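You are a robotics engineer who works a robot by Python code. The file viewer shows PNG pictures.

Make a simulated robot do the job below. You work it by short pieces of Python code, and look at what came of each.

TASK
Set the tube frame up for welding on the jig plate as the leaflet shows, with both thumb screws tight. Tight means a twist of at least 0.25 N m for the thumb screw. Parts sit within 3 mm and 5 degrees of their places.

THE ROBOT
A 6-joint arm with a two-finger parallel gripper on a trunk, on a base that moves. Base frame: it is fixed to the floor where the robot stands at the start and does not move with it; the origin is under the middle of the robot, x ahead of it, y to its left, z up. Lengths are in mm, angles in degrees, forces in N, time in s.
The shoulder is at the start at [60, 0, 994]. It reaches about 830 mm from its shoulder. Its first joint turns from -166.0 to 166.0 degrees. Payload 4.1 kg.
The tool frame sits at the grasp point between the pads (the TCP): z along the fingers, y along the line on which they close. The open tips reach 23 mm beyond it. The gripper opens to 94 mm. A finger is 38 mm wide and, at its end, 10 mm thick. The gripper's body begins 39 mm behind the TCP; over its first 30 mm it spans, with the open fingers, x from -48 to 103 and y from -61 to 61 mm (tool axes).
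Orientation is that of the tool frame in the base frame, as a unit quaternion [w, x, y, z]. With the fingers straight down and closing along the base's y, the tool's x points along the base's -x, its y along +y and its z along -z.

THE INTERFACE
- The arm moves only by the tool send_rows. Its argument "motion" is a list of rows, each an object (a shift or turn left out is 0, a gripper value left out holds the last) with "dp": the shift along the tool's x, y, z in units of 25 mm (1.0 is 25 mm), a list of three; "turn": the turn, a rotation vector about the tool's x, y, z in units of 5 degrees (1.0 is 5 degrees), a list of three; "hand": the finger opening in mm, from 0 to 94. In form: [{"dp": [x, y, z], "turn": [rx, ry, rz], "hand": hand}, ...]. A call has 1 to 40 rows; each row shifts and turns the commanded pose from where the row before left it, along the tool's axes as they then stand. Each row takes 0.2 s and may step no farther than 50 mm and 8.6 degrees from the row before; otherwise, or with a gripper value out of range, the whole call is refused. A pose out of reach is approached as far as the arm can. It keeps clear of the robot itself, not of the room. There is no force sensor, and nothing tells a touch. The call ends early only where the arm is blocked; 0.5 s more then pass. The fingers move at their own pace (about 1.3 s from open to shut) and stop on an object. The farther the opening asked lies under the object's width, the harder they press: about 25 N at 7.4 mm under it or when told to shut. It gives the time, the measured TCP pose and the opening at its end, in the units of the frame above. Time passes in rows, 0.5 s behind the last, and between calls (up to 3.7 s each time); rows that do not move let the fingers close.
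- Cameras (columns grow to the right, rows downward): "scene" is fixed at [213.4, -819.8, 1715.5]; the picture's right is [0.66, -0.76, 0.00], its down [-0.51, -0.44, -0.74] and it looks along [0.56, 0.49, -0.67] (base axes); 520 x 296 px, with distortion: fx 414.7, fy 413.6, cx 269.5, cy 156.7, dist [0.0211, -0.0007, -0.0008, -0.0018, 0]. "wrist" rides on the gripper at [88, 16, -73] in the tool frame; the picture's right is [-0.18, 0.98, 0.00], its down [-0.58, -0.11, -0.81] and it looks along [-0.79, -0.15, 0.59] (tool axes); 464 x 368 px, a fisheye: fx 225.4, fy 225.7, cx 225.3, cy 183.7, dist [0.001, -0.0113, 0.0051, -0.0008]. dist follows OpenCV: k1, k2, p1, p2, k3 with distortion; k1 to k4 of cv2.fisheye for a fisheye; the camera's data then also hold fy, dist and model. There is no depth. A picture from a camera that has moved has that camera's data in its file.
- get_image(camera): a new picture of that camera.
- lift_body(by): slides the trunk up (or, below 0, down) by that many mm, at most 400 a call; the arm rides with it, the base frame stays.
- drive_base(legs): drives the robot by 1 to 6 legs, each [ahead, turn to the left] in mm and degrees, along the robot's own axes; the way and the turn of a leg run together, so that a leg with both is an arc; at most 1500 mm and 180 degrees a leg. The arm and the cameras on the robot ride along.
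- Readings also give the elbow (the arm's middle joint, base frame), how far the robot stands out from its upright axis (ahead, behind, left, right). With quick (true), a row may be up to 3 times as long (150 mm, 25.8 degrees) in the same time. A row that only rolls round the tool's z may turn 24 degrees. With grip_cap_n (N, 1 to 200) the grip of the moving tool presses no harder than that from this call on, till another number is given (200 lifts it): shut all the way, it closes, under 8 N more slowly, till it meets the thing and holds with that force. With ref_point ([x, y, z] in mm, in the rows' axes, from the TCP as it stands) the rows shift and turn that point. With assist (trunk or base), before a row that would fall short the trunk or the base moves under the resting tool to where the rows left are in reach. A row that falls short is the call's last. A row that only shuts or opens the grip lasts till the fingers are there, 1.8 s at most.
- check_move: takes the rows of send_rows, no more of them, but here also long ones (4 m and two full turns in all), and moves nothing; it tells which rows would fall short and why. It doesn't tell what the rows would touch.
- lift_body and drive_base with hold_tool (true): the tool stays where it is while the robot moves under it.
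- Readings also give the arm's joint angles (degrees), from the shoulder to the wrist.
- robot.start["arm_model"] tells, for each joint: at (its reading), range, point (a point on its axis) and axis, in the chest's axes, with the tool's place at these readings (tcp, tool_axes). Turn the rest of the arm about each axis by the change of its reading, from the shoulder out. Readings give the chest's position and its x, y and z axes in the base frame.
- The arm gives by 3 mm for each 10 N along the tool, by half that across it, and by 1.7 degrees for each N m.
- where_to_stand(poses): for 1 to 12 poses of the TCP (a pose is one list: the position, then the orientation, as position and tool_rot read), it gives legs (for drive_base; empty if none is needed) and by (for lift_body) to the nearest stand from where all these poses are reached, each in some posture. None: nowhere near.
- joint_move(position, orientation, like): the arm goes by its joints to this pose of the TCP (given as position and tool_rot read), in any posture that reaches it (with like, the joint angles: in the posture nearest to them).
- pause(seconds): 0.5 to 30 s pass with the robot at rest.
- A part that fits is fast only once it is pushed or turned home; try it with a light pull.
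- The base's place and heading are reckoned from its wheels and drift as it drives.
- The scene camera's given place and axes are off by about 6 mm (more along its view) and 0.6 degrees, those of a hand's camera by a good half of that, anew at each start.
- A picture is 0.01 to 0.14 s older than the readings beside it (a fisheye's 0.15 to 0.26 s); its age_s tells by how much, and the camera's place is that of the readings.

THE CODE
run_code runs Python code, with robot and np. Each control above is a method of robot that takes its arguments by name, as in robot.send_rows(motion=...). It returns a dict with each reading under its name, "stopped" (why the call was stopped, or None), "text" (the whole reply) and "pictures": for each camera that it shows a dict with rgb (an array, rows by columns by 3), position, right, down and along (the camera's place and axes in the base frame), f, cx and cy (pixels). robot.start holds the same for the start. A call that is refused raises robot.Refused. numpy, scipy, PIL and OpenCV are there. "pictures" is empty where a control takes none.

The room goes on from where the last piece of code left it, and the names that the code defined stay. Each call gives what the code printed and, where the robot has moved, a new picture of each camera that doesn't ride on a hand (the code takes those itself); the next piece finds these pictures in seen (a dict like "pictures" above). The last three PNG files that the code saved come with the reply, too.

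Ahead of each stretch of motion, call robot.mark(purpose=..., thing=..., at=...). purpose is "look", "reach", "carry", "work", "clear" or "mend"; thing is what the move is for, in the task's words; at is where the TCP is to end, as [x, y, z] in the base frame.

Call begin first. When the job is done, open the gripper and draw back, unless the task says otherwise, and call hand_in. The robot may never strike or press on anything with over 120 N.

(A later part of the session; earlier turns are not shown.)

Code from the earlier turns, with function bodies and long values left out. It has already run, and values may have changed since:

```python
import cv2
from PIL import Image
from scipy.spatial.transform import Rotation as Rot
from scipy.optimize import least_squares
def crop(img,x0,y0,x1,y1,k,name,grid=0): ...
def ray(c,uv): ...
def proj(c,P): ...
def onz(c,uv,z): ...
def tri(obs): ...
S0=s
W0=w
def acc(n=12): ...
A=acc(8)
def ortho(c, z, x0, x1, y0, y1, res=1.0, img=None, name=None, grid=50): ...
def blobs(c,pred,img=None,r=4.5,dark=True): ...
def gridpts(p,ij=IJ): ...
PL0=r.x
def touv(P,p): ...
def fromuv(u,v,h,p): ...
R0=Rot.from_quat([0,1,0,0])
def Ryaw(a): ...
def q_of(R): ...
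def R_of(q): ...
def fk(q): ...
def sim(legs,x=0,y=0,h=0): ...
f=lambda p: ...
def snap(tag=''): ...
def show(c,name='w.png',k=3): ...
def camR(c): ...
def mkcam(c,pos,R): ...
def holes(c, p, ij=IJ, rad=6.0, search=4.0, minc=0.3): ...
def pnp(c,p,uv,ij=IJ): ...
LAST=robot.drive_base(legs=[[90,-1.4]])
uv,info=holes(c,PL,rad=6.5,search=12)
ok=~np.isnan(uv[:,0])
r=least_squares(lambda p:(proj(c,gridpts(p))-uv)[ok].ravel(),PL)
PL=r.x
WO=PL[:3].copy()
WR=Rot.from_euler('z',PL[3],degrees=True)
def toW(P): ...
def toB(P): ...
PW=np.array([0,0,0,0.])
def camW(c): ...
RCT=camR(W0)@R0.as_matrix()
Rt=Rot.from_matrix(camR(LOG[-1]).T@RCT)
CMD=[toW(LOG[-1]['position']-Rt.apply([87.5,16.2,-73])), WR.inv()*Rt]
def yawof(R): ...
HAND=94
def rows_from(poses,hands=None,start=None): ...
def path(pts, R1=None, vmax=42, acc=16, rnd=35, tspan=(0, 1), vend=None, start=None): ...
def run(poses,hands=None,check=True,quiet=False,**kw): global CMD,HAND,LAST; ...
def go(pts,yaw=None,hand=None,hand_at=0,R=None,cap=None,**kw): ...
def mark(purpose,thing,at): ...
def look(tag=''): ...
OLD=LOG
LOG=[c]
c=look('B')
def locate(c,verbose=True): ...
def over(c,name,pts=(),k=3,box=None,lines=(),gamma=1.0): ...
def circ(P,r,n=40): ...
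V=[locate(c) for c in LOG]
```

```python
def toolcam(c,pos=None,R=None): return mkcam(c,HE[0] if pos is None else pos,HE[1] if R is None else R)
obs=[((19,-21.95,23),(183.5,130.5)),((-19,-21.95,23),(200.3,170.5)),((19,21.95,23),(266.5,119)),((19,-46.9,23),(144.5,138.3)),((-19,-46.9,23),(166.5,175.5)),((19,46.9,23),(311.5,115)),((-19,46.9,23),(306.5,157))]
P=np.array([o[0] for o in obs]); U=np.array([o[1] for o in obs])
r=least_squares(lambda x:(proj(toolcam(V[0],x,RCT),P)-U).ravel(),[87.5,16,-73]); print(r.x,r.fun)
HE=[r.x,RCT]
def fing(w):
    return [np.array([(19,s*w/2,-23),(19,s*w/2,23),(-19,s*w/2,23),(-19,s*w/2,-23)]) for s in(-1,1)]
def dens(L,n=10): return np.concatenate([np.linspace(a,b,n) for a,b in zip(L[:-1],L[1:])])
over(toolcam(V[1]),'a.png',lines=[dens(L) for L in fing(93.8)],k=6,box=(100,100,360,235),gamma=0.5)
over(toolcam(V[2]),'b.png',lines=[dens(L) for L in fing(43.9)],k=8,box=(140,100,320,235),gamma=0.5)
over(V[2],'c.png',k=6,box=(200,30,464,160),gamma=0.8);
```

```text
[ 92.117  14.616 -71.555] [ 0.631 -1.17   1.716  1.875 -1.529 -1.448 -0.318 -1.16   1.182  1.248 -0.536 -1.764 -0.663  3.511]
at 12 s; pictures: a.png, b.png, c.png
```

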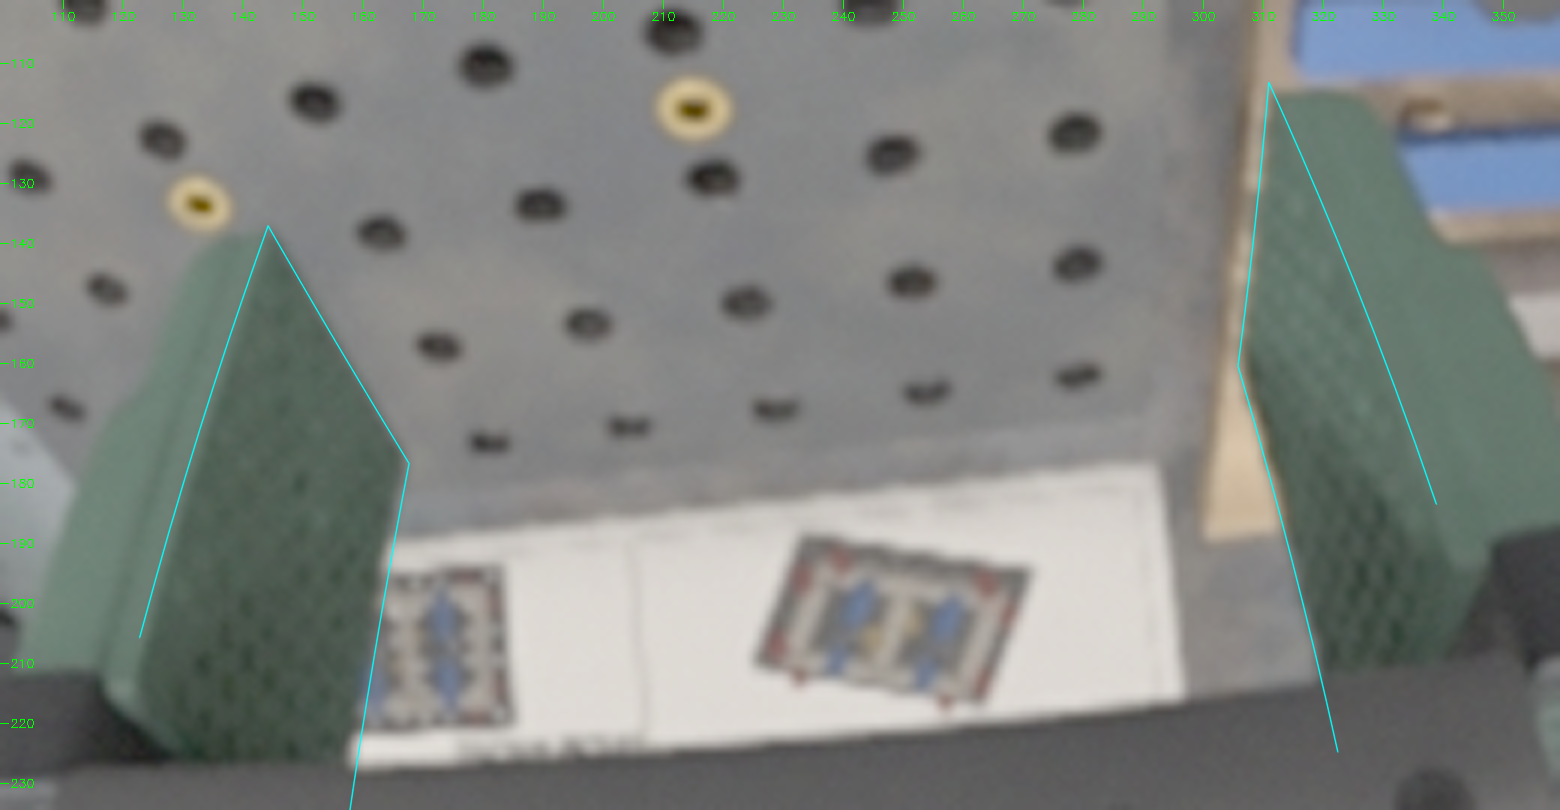

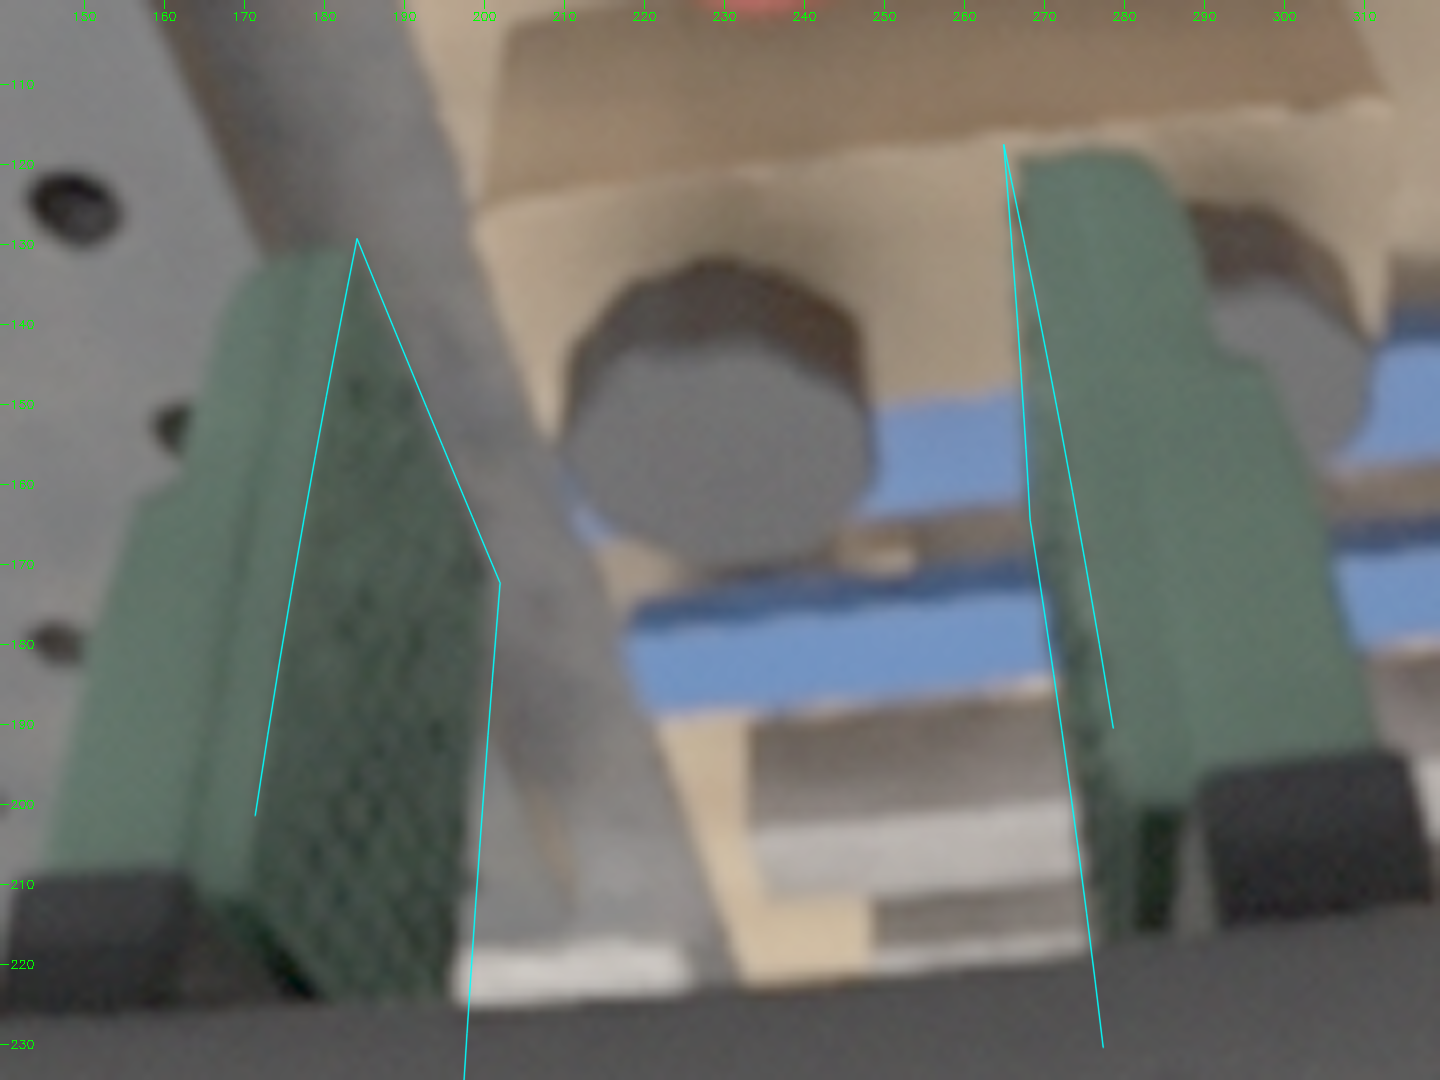

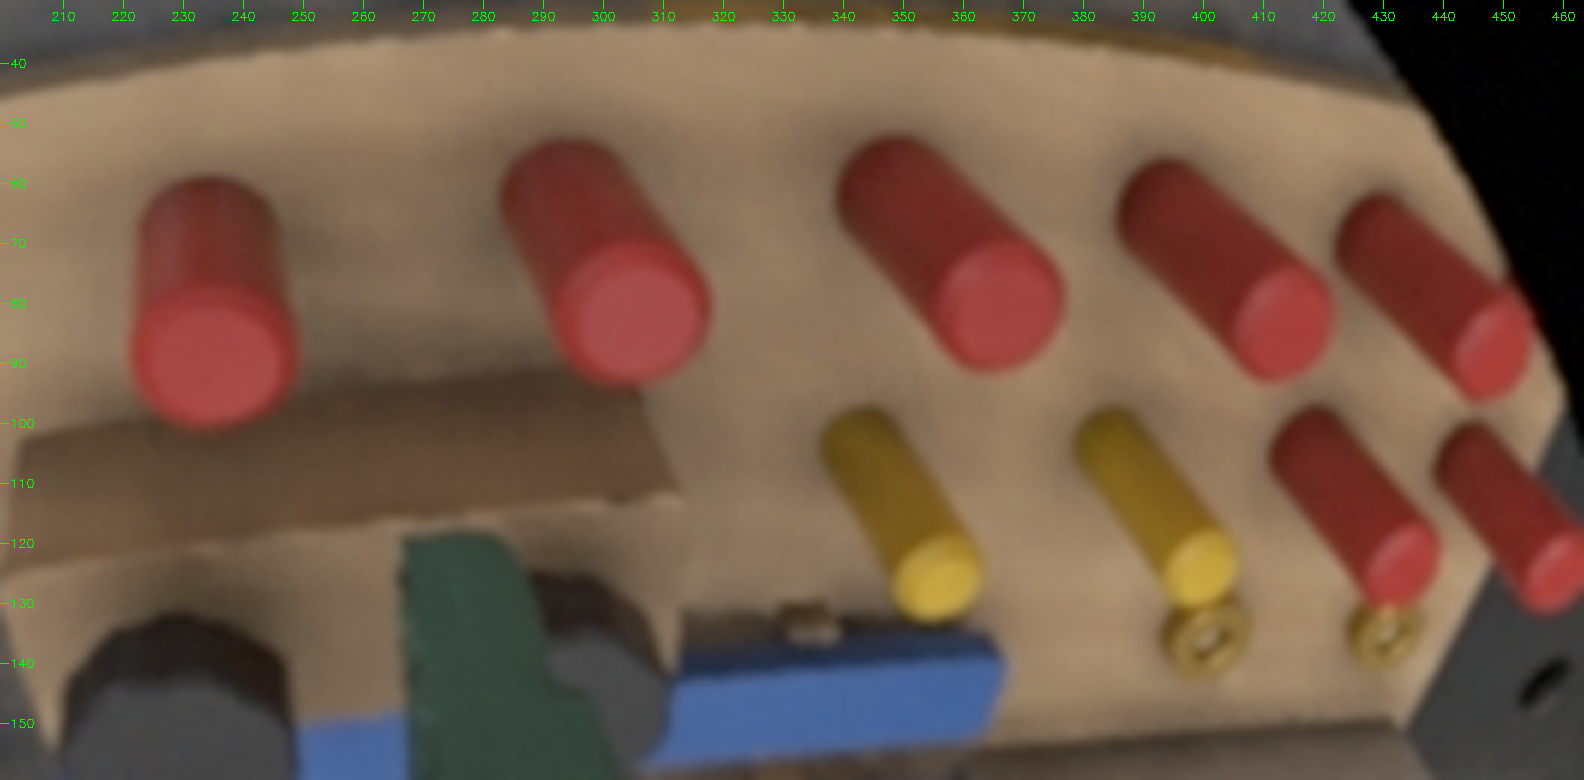

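```python
from scipy.spatial import ConvexHull
from scipy.ndimage import map_coordinates, gaussian_filter1d
def hull(c,P):
    q=proj(c,P); return q[ConvexHull(q).vertices]
def sdist(H,E):
    d=np.roll(H,-1,0)-H; L=np.linalg.norm(d,axis=1); k=L>1e-9; n=np.c_[d[k,1],-d[k,0]]/L[k,None]
    return ((E[:,None,:]-H[None,k,:])*n[None]).sum(2).max(1)
def hsamp(H,step=1.5):
    Hc=np.r_[H,H[:1]]; s=np.r_[0,np.cumsum(np.linalg.norm(np.diff(Hc,axis=0),axis=1))]; t=np.arange(0,s[-1],step)
    f=lambda t:np.c_[np.interp(t%s[-1],s,Hc[:,0]),np.interp(t%s[-1],s,Hc[:,1])]
    d=f(t+0.7)-f(t-0.7); n=np.c_[d[:,1],-d[:,0]]; return f(t),n/np.linalg.norm(n,axis=1)[:,None]
def edges(F,p,n,rng=3,thr=5,sign=-1):
    ts=np.arange(-rng-1,rng+1.01,0.25); Q=p[:,None,:]+ts[None,:,None]*n[:,None,:]
    v=map_coordinates(F,[Q[...,1],Q[...,0]],order=3 if F.size<0 else 1,mode='nearest')
    g=gaussian_filter1d(v,2.5,axis=1,order=1,mode='nearest')*4; g=np.abs(g) if sign==0 else g*sign
    k=np.argmax(g[:,3:-3],1)+3; i=np.arange(len(p)); a,b,c_=g[i,k-1],g[i,k],g[i,k+1]
    ok=(b>thr)&(b>=a)&(b>=c_)&(p[:,0]>2)&(p[:,1]>2)&(p[:,0]<F.shape[1]-3)&(p[:,1]<F.shape[0]-3)
    t=ts[k]+0.25*0.5*(a-c_)/np.where(np.abs(a-2*b+c_)<1e-9,1,a-2*b+c_)
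    return p+t[:,None]*n,ok
def f_red(c): a=c['rgb'].astype(float); return (a[...,0]-a[...,1]*1.25)
def f_yel(c): a=c['rgb'].astype(float); return (a[...,1]*0.5+a[...,0]*0.3-a[...,2]*1.1)
def f_gray(c): return c['rgb'].astype(float).mean(2)
def f_blue(c): a=c['rgb'].astype(float); return a[...,2]-a[...,0]
def fithull(views,model,x0,feat,free=None,rngs=(5,2.5,1.5),thr=4,keep=None,sign=-1):
    x=np.array(x0,float); free=list(range(len(x))) if free is None else free; Fs=[feat(c) for c in views]
    for rng in rngs:
        Es=[]
        for c,F in zip(views,Fs):
            p,n=hsamp(hull(c,model(x))); e,ok=edges(F,p,n,rng,thr,sign)
            if c['model']=='fisheye': ok&=np.hypot(e[:,0]-c['cx'],e[:,1]-c['cy'])<243
            if keep: ok&=keep(c,e,n)
            Es.append(e[ok])
        def res(y):
            xx=x.copy(); xx[free]=y; P=model(xx)
            return np.concatenate([sdist(hull(c,P),E) for c,E in zip(views,Es) if len(E)])
        r=least_squares(res,x[free],loss='cauchy',f_scale=0.3,diff_step=None); x[free]=r.x
    return x,float(np.median(np.abs(r.fun))),Es
def pinmodel(x,ch=2.0):
    X,Y,r,z0,z1=x[:5]
    return np.concatenate([circ((X,Y,z),rr,36) for z,rr in [(z0,r),((2*z0+z1)/3,r),((z0+2*z1)/3,r),(z1-ch,r),(z1,r-ch)]])
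print(tri([(V[1],(362,44)),(V[2],(234.5,90))]),tri([(V[1],(398.5,49.5)),(V[2],(305.3,82))]))
print('tray corner',tri([(V[1],(310.5,11)),(V[2],(175.5,52.5))]))
for k in range(3):
    x,e,Es=fithull([V[1],V[2]],pinmodel,[-6,105+60*k,12,-8,37],f_red); print(x,e,[len(E) for E in Es])
    if k==0: E0=Es;x0=x
over(V[2],'a.png',E0[1],k=14,box=(205,45,270,115),lines=[circ((x0[0],x0[1],x0[3]),x0[2]),circ((x0[0],x0[1],x0[4]),x0[2]-2)]);
```

```text
(array([  6.268, 109.644,  31.004]), [array([0.1, 0.3]), array([-0.2, -0.4])]) (array([  9.091, 174.058,  26.226]), [array([-0.2, -0.4]), array([0.3, 0.6])])
tray corner (array([-24.188,  55.95 , -16.949]), [array([0.1, 0.3]), array([-0.2, -0.4])])
[  6.658 110.439  11.956 -12.598  32.461] 0.15731545038917988 [57, 77]
[  6.371 172.597  11.796 -12.671  32.718] 0.21759314189312118 [56, 78]
[  5.901 234.512  11.81  -11.555  32.917] 0.07067665192502182 [36, 78]
at 12 s; pictures: a.png
```

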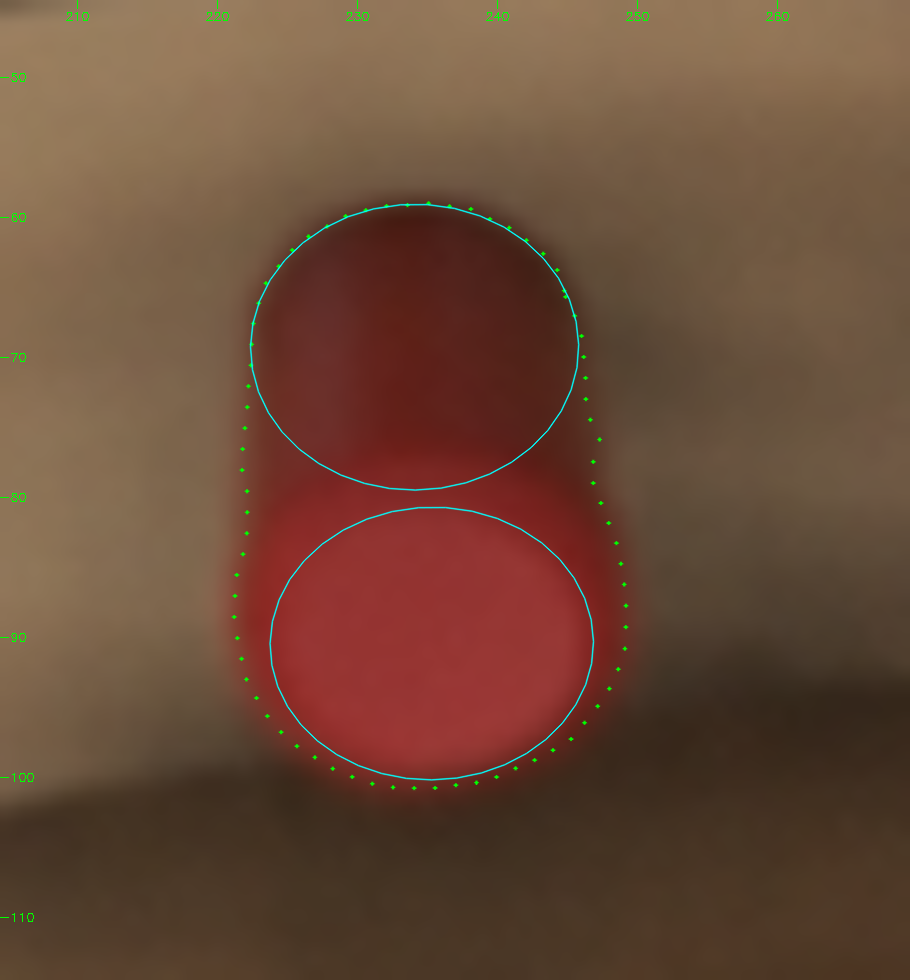

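```python
def lin(c): return (c['rgb']/255.)**2.2*255
def f_red(c): a=lin(c); return 3*(a[...,0]-1.6*a[...,1])
def f_grn(c): a=lin(c); return -3*a[...,1]
def f_yel(c): a=lin(c); return 3*(a[...,1]-1.8*a[...,2])
def f_gray(c): return lin(c).mean(2)*3
def f_blue(c): a=lin(c); return 3*(a[...,2]-a[...,0])
# scene camera in the work frame
a=np.radians(PL0[3]); Rz=Rot.from_euler('z',PL0[3],degrees=True)
SW=mkcam(S0,Rz.inv().apply(S0['position']-PL0[:3]),camR(S0)@Rz.as_matrix()); SW['rgb']=A.clip(0,255).astype(np.uint8)
uv,info=holes(SW,PW,rad=8,search=4); SW,x,sd,n=pnp(SW,PW,uv); print(x,sd,n,np.mean(info))
for f in (f_red,f_grn):
  for k in range(3):
    x,e,Es=fithull([V[1],V[2],SW],pinmodel,[6.5,110.4+62*k,12,-12.5,32.5],f,rngs=(2,1.5),thr=2); print(x,e,[len(E) for E in Es])
print('tray corner',tri([(V[1],(310.5,11)),(V[2],(175.5,52.5)),(SW,(233,248.3))]))
print('plate corner',tri([(V[1],(290,14)),(V[2],(142.5,66)),(SW,(241.3,255))]))
over(V[2],'a.png',k=10,box=(120,20,260,115),gamma=0.7);
over(V[1],'b.png',k=8,box=(270,0,464,140),gamma=0.7);
```

```text
[-1.699 -3.456 -3.214  0.234 -0.147  0.025] 0.07645045470169903 28 8.4560995
[  6.536 110.357  12.54  -13.834  30.149] 0.17397641193809116 [58, 78, 33]
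[  6.699 173.049  12.602 -14.721  30.149] 0.19801218198854353 [57, 80, 33]
[  6.803 235.52   12.887 -14.099  30.893] 0.14761916637573247 [35, 81, 33]
[  6.717 110.475  12.417 -13.812  31.828] 0.1211865615836249 [52, 62, 32]
[  6.893 173.067  12.446 -14.546  31.475] 0.10707720861581457 [57, 71, 33]
[  6.666 235.443  12.517 -14.047  31.364] 0.11155758288977169 [37, 80, 33]
tray corner (array([-24.054,  56.037, -15.381]), [array([0.5, 0.6]), array([-0.4,  0.2]), array([-0.2,  0.4])])
plate corner (array([-23.58 ,  23.086,  -4.491]), [array([-1.3, -0.2]), array([ 0.5, -0.4]), array([-0.2, -0.5])])
at 12 s; pictures: a.png, b.png
```

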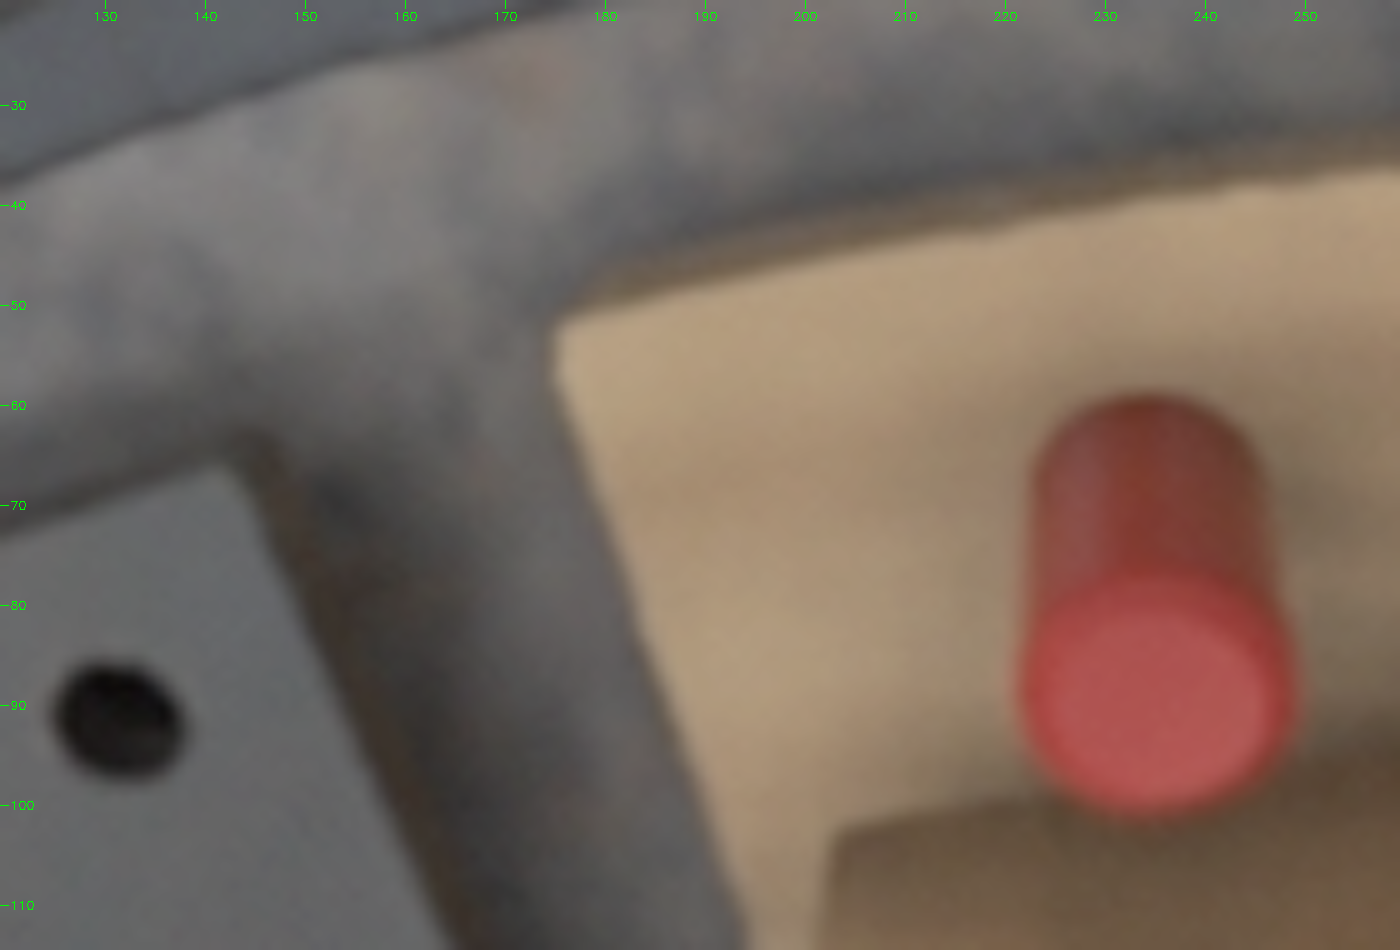

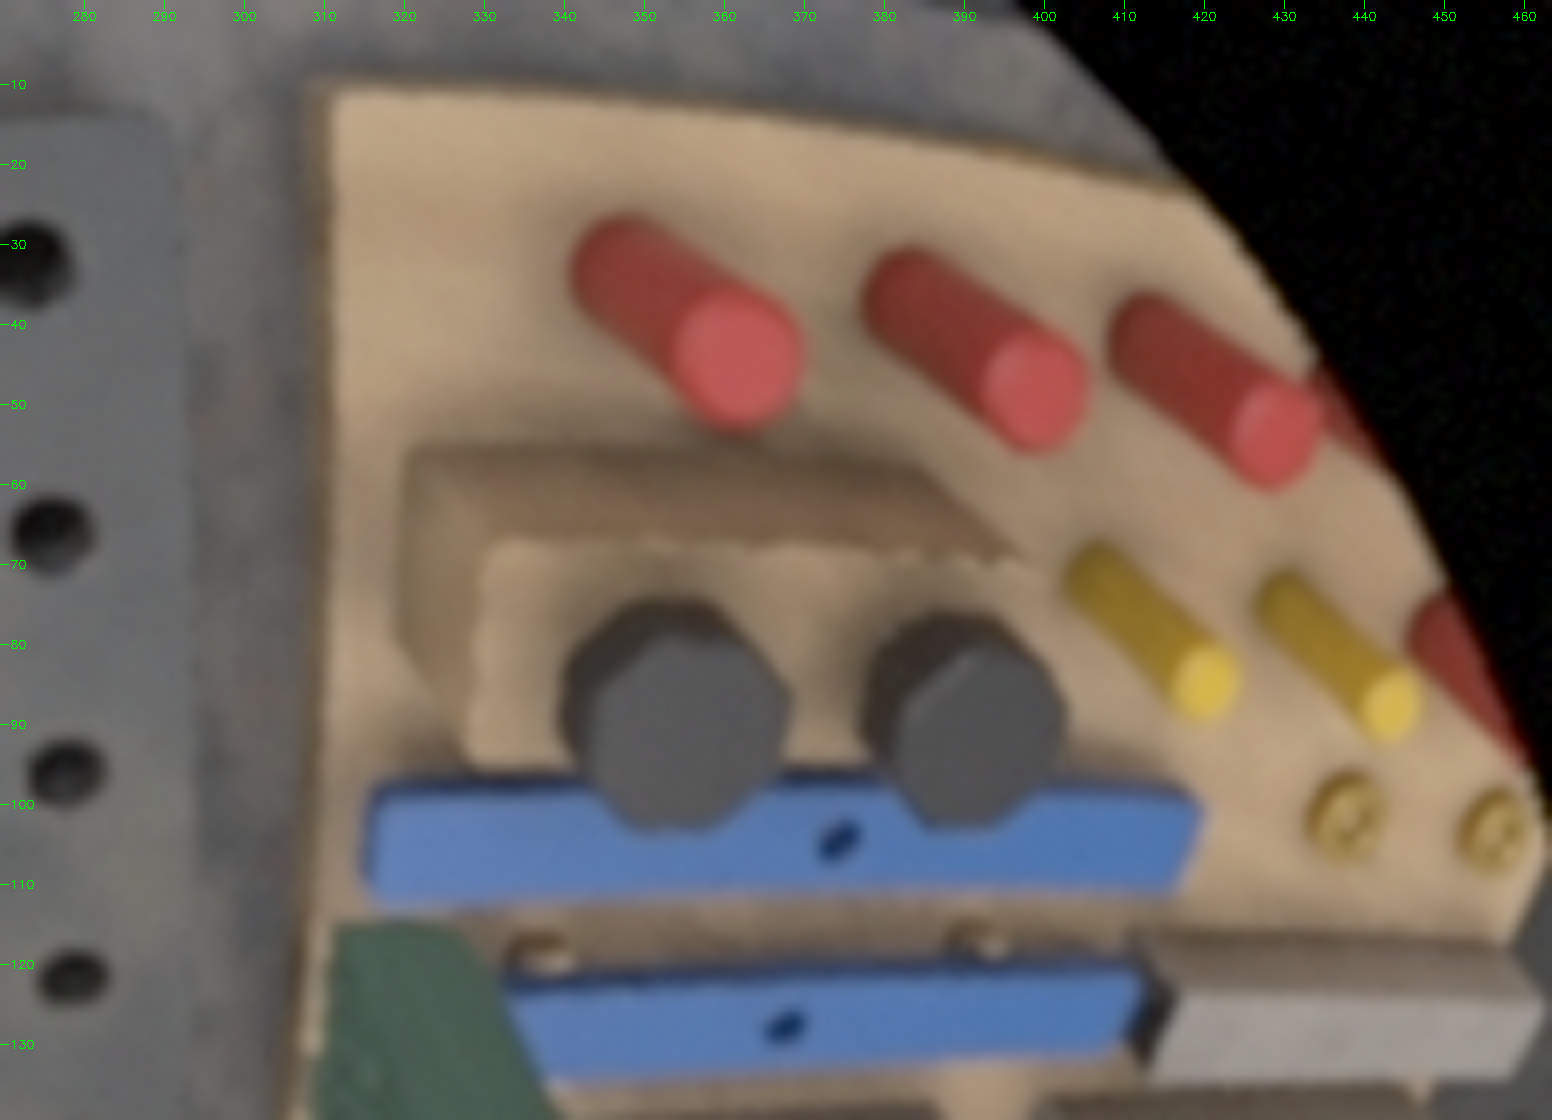

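```python
print('knob1',tri([(V[1],(355.5,91.5)),(V[2],(229.3,156)),(SW,(249.3,202.7))]))
print('knob2',tri([(V[1],(392,92)),(SW,(234.5,189.5))]))
print('block',tri([(V[1],(330,67.5)),(V[2],(198.5,126)),(SW,(250.3,220))]),tri([(V[1],(320,56.5)),(V[2],(203,103)),(SW,(251,230))]))
tops=[(228.3,217.3),(213.8,203.2),(200.2,190.2),(187.2,177.8),(175,166),(163.5,155),(191.8,157.3),(180,147),(217,180),(204,168.3)]
PINS=[]
for k,t in enumerate(tops):
    P=onz(SW,[t],31)[0]; r_=12.5 if k<8 else 9
    vs=[SW]+[v for v in V[1:] if np.hypot(*(proj(v,P)[0]-[225,184]))<232]
    x,e,Es=fithull(vs,lambda x:pinmodel(x,2 if k<8 else 1.5),[P[0],P[1],r_,-14,31],f_grn if k<8 else f_yel,free=[0,1] if k<8 else None,rngs=(2,1.5),thr=2); print(k,P,x,round(e,2),[len(E) for E in Es]); PINS.append(x)
over(V[0],'a.png',k=16,box=(200,155,265,205));
```

```text
knob1 (array([62.971, 95.093, 55.759]), [array([-0.2, -0.2]), array([-0. , -0.1]), array([-0. , -0.2])])
knob2 (array([ 60.547, 151.941,  59.854]), [array([-0.3,  0.1]), array([-0.1, -0.1])])
block (array([42.303, 67.595, 28.925]), [array([0.2, 0.3]), array([0. , 0.2]), array([-0.1,  0.2])]) (array([ 43.68 ,  68.659, -13.419]), [array([ 0.2, -0.2]), array([0.2, 1. ]), array([-0.1,  0.4])])
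0 [  6.541 109.321  31.   ] [  6.834 110.529  12.5   -14.     31.   ] 0.16 [34, 52, 63]
1 [  7.031 171.115  31.   ] [  6.893 173.082  12.5   -14.     31.   ] 0.14 [33, 57, 71]
2 [  7.08 232.29  31.  ] [  6.757 235.517  12.5   -14.     31.   ] 0.15 [32, 80]
3 [  7.093 294.438  31.   ] [  6.582 298.016  12.5   -14.     31.   ] 0.13 [32, 75]
4 [  7.483 356.978  31.   ] [  7.502 358.361  12.5   -14.     31.   ] 0.11 [31]
5 [  7.611 419.062  31.   ] [  7.207 419.653  12.5   -14.     31.   ] 0.12 [27]
6 [ 63.133 356.726  31.   ] [ 62.75  360.612  12.5   -14.     31.   ] 0.14 [30, 64]
7 [ 62.541 418.185  31.   ] [ 63.229 420.493  12.5   -14.     31.   ] 0.13 [28]
8 [ 62.738 233.901  31.   ] [ 62.671 235.283  10.    -13.825  30.034] 0.2 [28, 46, 65]
9 [ 62.904 295.429  31.   ] [ 61.528 296.54    9.866 -12.49   31.504] 0.21 [28, 62]
at 12 s; pictures: a.png
```

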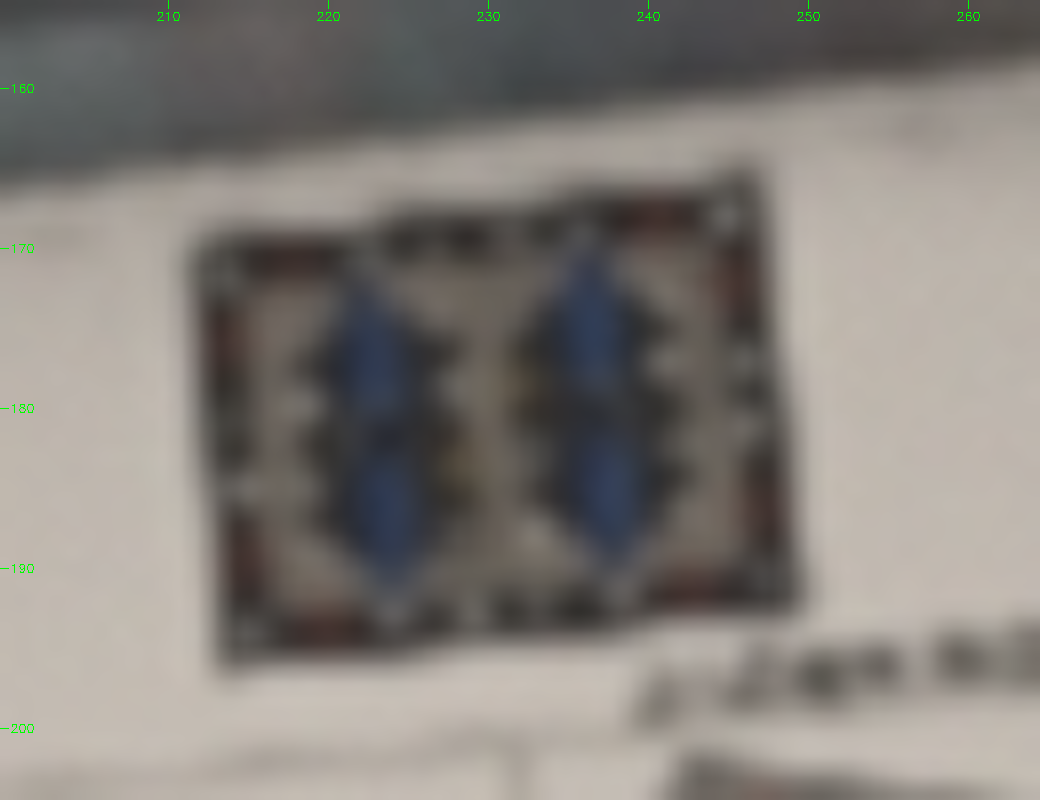

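```python
def fsegs(x,w):
    a,g=x[3],x[4]; S=[]
    for s_ in(-1,1):
        y=s_*(w/2+g)
        S+= [np.linspace((a,y,-18),(a,y,19),20),np.linspace((a-3,y,23),(-a+3,y,23),20),np.linspace((-a,y,19),(-a,y,-5),14)]
    return S
RC=Rot.from_rotvec(np.radians([0.15,0.14,0.03])).inv().as_matrix()
RCT2=RCT@RC.T  # check sign below
print(np.degrees(Rot.from_matrix((camR(V[1])@V[1]['cmd'][1].as_matrix()).T@RCT2).as_rotvec()))
RCT2=RCT@RC
print(np.degrees(Rot.from_matrix((camR(V[1])@V[1]['cmd'][1].as_matrix()).T@RCT2).as_rotvec()))
x=np.array([91,15,-72,18,0.3]); fv=[(V[0],93.8),(V[1],93.8),(OLD[0],93.8),(W0,93.8),(V[2],43.9)]
for it in range(3):
    data=[]
    for c,w_ in fv:
        F=f_gray(c); tc=toolcam(c,x[:3],RCT)
        for si,S in enumerate(fsegs(x,w_)):
            if w_<50 and si==3: continue
            p=proj(tc,S); d=np.gradient(p,axis=0); n=np.c_[d[:,1],-d[:,0]]; n/=np.linalg.norm(n,axis=1)[:,None]
            e,ok=edges(F,p,n,2.5 if it==0 else 1.5,1.0,0); data.append((c,w_,si,e,n,ok))
    def res(x): return np.concatenate([((proj(toolcam(c,x[:3],RCT),fsegs(x,w_)[si])-e)*n).sum(1)[ok]*(2 if w_<50 else 1) for c,w_,si,e,n,ok in data])
    r=least_squares(res,x,loss='cauchy',f_scale=0.4); x=r.x; print(x,np.median(np.abs(r.fun)),len(r.fun))
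over(toolcam(V[1],x[:3],RCT),'a.png',np.concatenate([e[ok] for c,w_,si,e,n,ok in data if c is V[1]]),lines=fsegs(x,93.8),k=6,box=(100,100,360,235),gamma=0.5)
over(toolcam(V[2],x[:3],RCT),'b.png',np.concatenate([e[ok] for c,w_,si,e,n,ok in data if c is V[2]]),lines=fsegs(x,43.9),k=8,box=(140,100,320,235),gamma=0.5);
```

```text
[0.314 0.229 0.061]
[ 0.014 -0.051  0.001]
[ 93.139  14.898 -73.329  18.626   0.387] 0.21388242117864897 517
[ 93.254  14.908 -73.4    18.655   0.445] 0.21429492464093952 515
[ 93.247  14.907 -73.395  18.655   0.441] 0.20941917851064995 515
at 12 s; pictures: a.png, b.png
```

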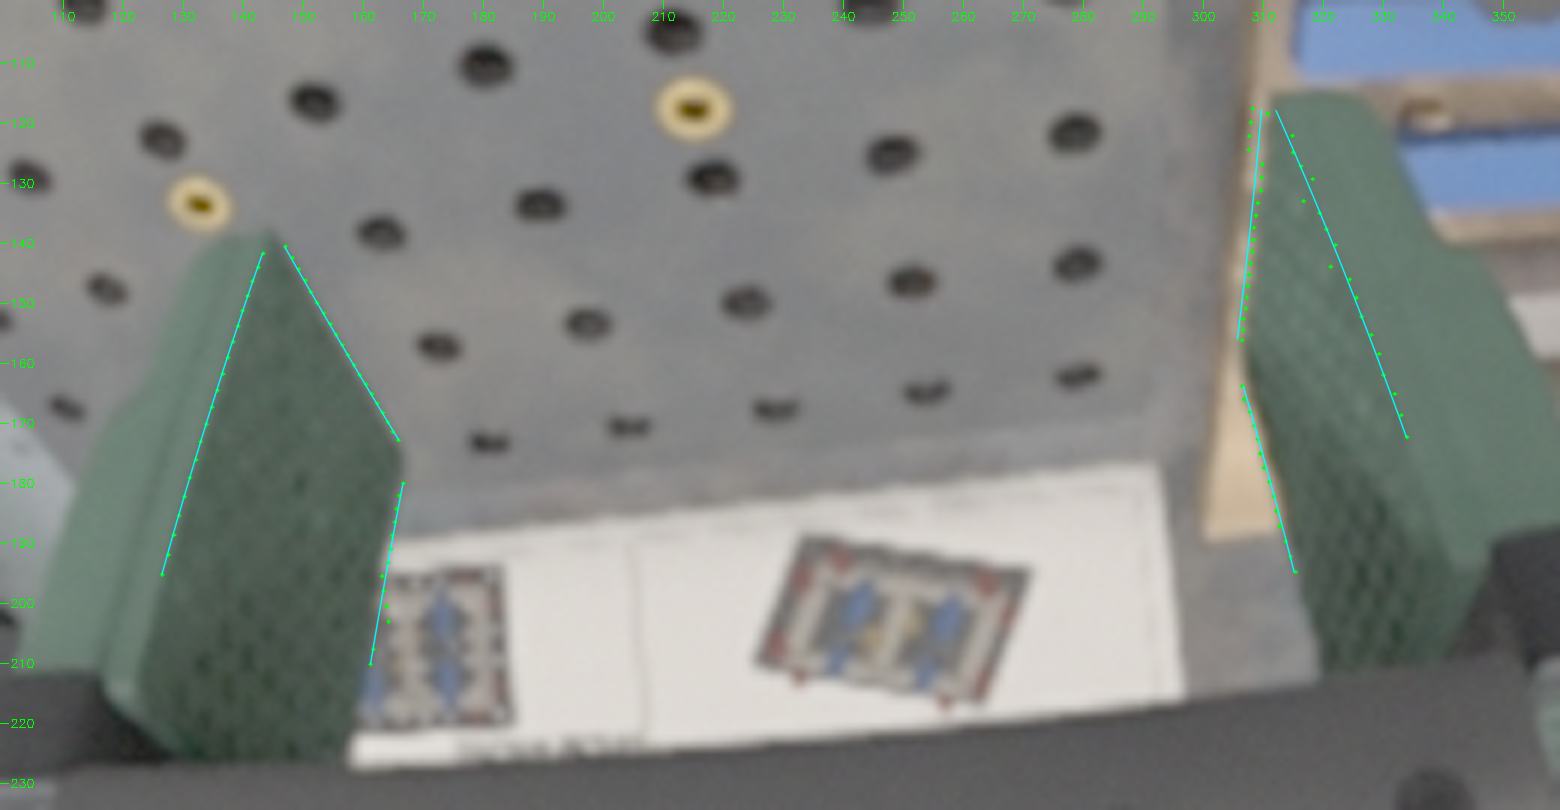

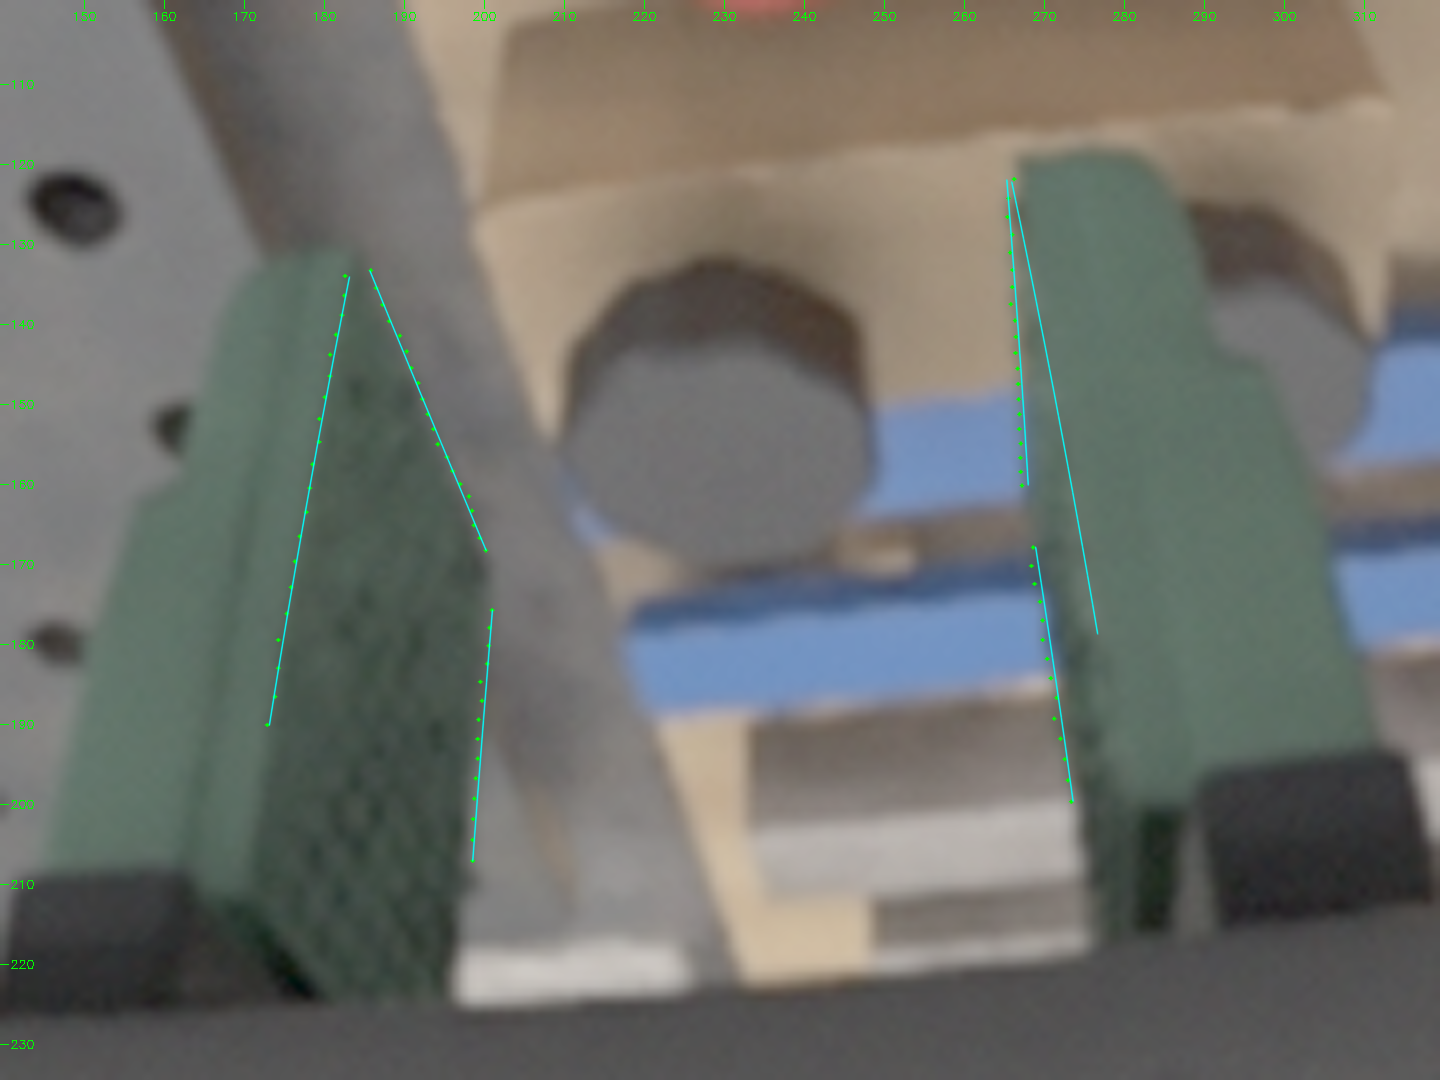

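```python
HE=[np.array([92.7,14.9,-72.8]),RCT]
def tpose(c):
    R=Rot.from_matrix(camR(c).T@HE[1]); return c['position']-R.apply(HE[0]),R
def camfrom(c,p,R): return mkcam(c,p+R.apply(HE[0]),HE[1]@R.as_matrix().T)
for v in V: p,R=tpose(v); print(p-v['cmd'][0],yawof(R))
OFF=tpose(V[2])[0]-V[2]['cmd'][0]
def see(tag='',pl=True):
    global OFF
    c=look(tag); c['given']=(c['position'].copy(),camR(c))
    g=camfrom(c,CMD[0]+OFF,CMD[1])
    if pl:
        g=locate(g,False); p,R=tpose(g); OFF=p-CMD[0]; V.append(g)
        print(tag,'n',(~np.isnan(g['uv'][:,0])).sum(),'tcp',p,'off',OFF,'rot err',np.degrees((R*CMD[1].inv()).as_rotvec()),'given-cmd',c['position']-CMD[0]-CMD[1].apply([87.5,16.2,-73]))
    return g
mark('reach','first red pin',(6.8,110.5,25))
go([np.array([6.8,110.5,75])-OFF,np.array([6.8,110.5,25])-OFF],vmax=30,acc=14,vend=8)
c=see('pin0'); show(c,'a.png')
```

```text
[6.004 0.649 0.501] [ 0.047  0.094 -0.077]
[5.403 1.488 1.643] [-0.164  0.089 -0.031]
[5.837 1.132 2.38 ] [-0.391  0.168 -0.091]
t 13.6 cmd [  0.963 109.368  22.62 ] read-cmd [-1.703  2.501 -1.019] rot [-0.122  0.106 -0.172] grip 43.9 J [-14.7, -6.0, 0.0, 143.4, -0.2, 42.7, 14.9] [-424.0, 166.0]
pin0 n 16 tcp [  6.635 111.757  24.146] off [5.673 2.389 1.526] rot err [-0.137  0.082 -0.067] given-cmd [-0.19   1.452  0.781]
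at 14 s; pictures: scene, a.png
```

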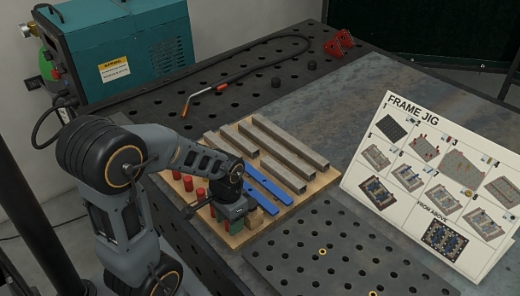

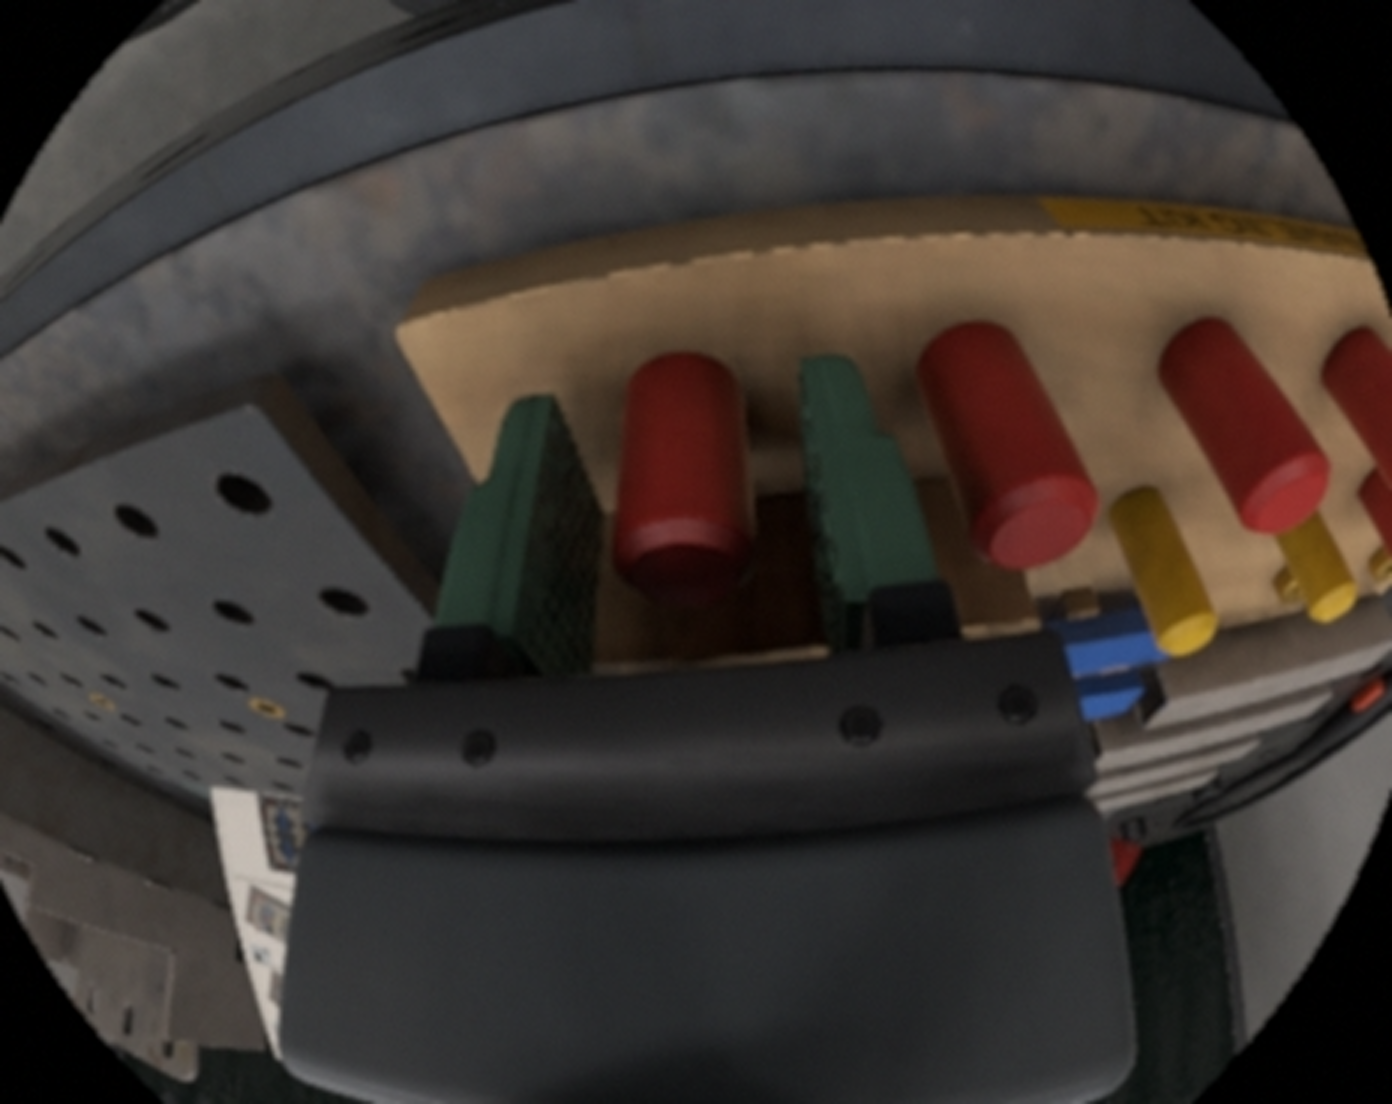

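```python
for k in range(3):
    x,e,Es=fithull([c],pinmodel,[6.8,110.5+62.5*k,12.5,-14,31],f_grn,free=[0,1],rngs=(2,1.5),thr=2); print(x,e,[len(E) for E in Es])
    x,e,Es=fithull([c],pinmodel,[6.8,110.5+62.5*k,12.5,-14,31],f_red,free=[0,1],rngs=(2,1.5),thr=2); print(x,e,[len(E) for E in Es])
def grip(w,at=None,**kw):
    ps=[];hs=[]
    if at is not None: ps.append((np.array(at,float),CMD[1])); hs.append(None)
    ps.append((ps[-1][0] if ps else CMD[0].copy(),CMD[1])); hs.append(w)
    run(ps,hs,check=False,**kw)
grip(0,at=CMD[0]+[0,-1.2,0])
c=see('grip0')
mark('carry','first red pin',(0,-50,39))
go([CMD[0]+[0,0,50]],vmax=25,acc=8)
c=see('lift0'); show(c,'a.png')
```

```text
[  7.282 110.232  12.5   -14.     31.   ] 0.26887945948326075 [89]
[  7.016 110.442  12.5   -14.     31.   ] 0.18656290473239995 [102]
[  7.17  173.179  12.5   -14.     31.   ] 0.18744199469142608 [122]
[  6.944 173.214  12.5   -14.     31.   ] 0.2728783115844817 [138]
[  7.095 236.092  12.5   -14.     31.   ] 0.1721095502025923 [130]
[  6.773 235.694  12.5   -14.     31.   ] 0.38962897497597426 [130]
t 14.5 cmd [  0.963 108.168  22.62 ] read-cmd [-0.149  1.296 -1.919] rot [-0.114 -0.008 -0.172] grip 24.5 J [-14.3, -6.0, 0.0, 143.5, -0.1, 42.6, 14.5] [-424.0, 166.0]
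grip0 n 16 tcp [  6.747 110.315  23.651] off [5.784 2.147 1.031] rot err [-0.109  0.019 -0.098] given-cmd [-0.772  0.348  0.081]
t 15.8 cmd [  0.963 108.168  72.62 ] read-cmd [ 1.039  0.758 -0.719] rot [-0.237  0.098 -0.172] grip 24.4 J [-14.3, -12.8, 0.0, 139.5, -0.2, 53.4, 14.5] [-424.0, 166.0]
lift0 n 26 tcp [  6.269 109.879  71.465] off [ 5.306  1.711 -1.155] rot err [-0.124  0.11  -0.092] given-cmd [-0.404  0.602 -0.019]
at 16 s; pictures: scene, a.png
```

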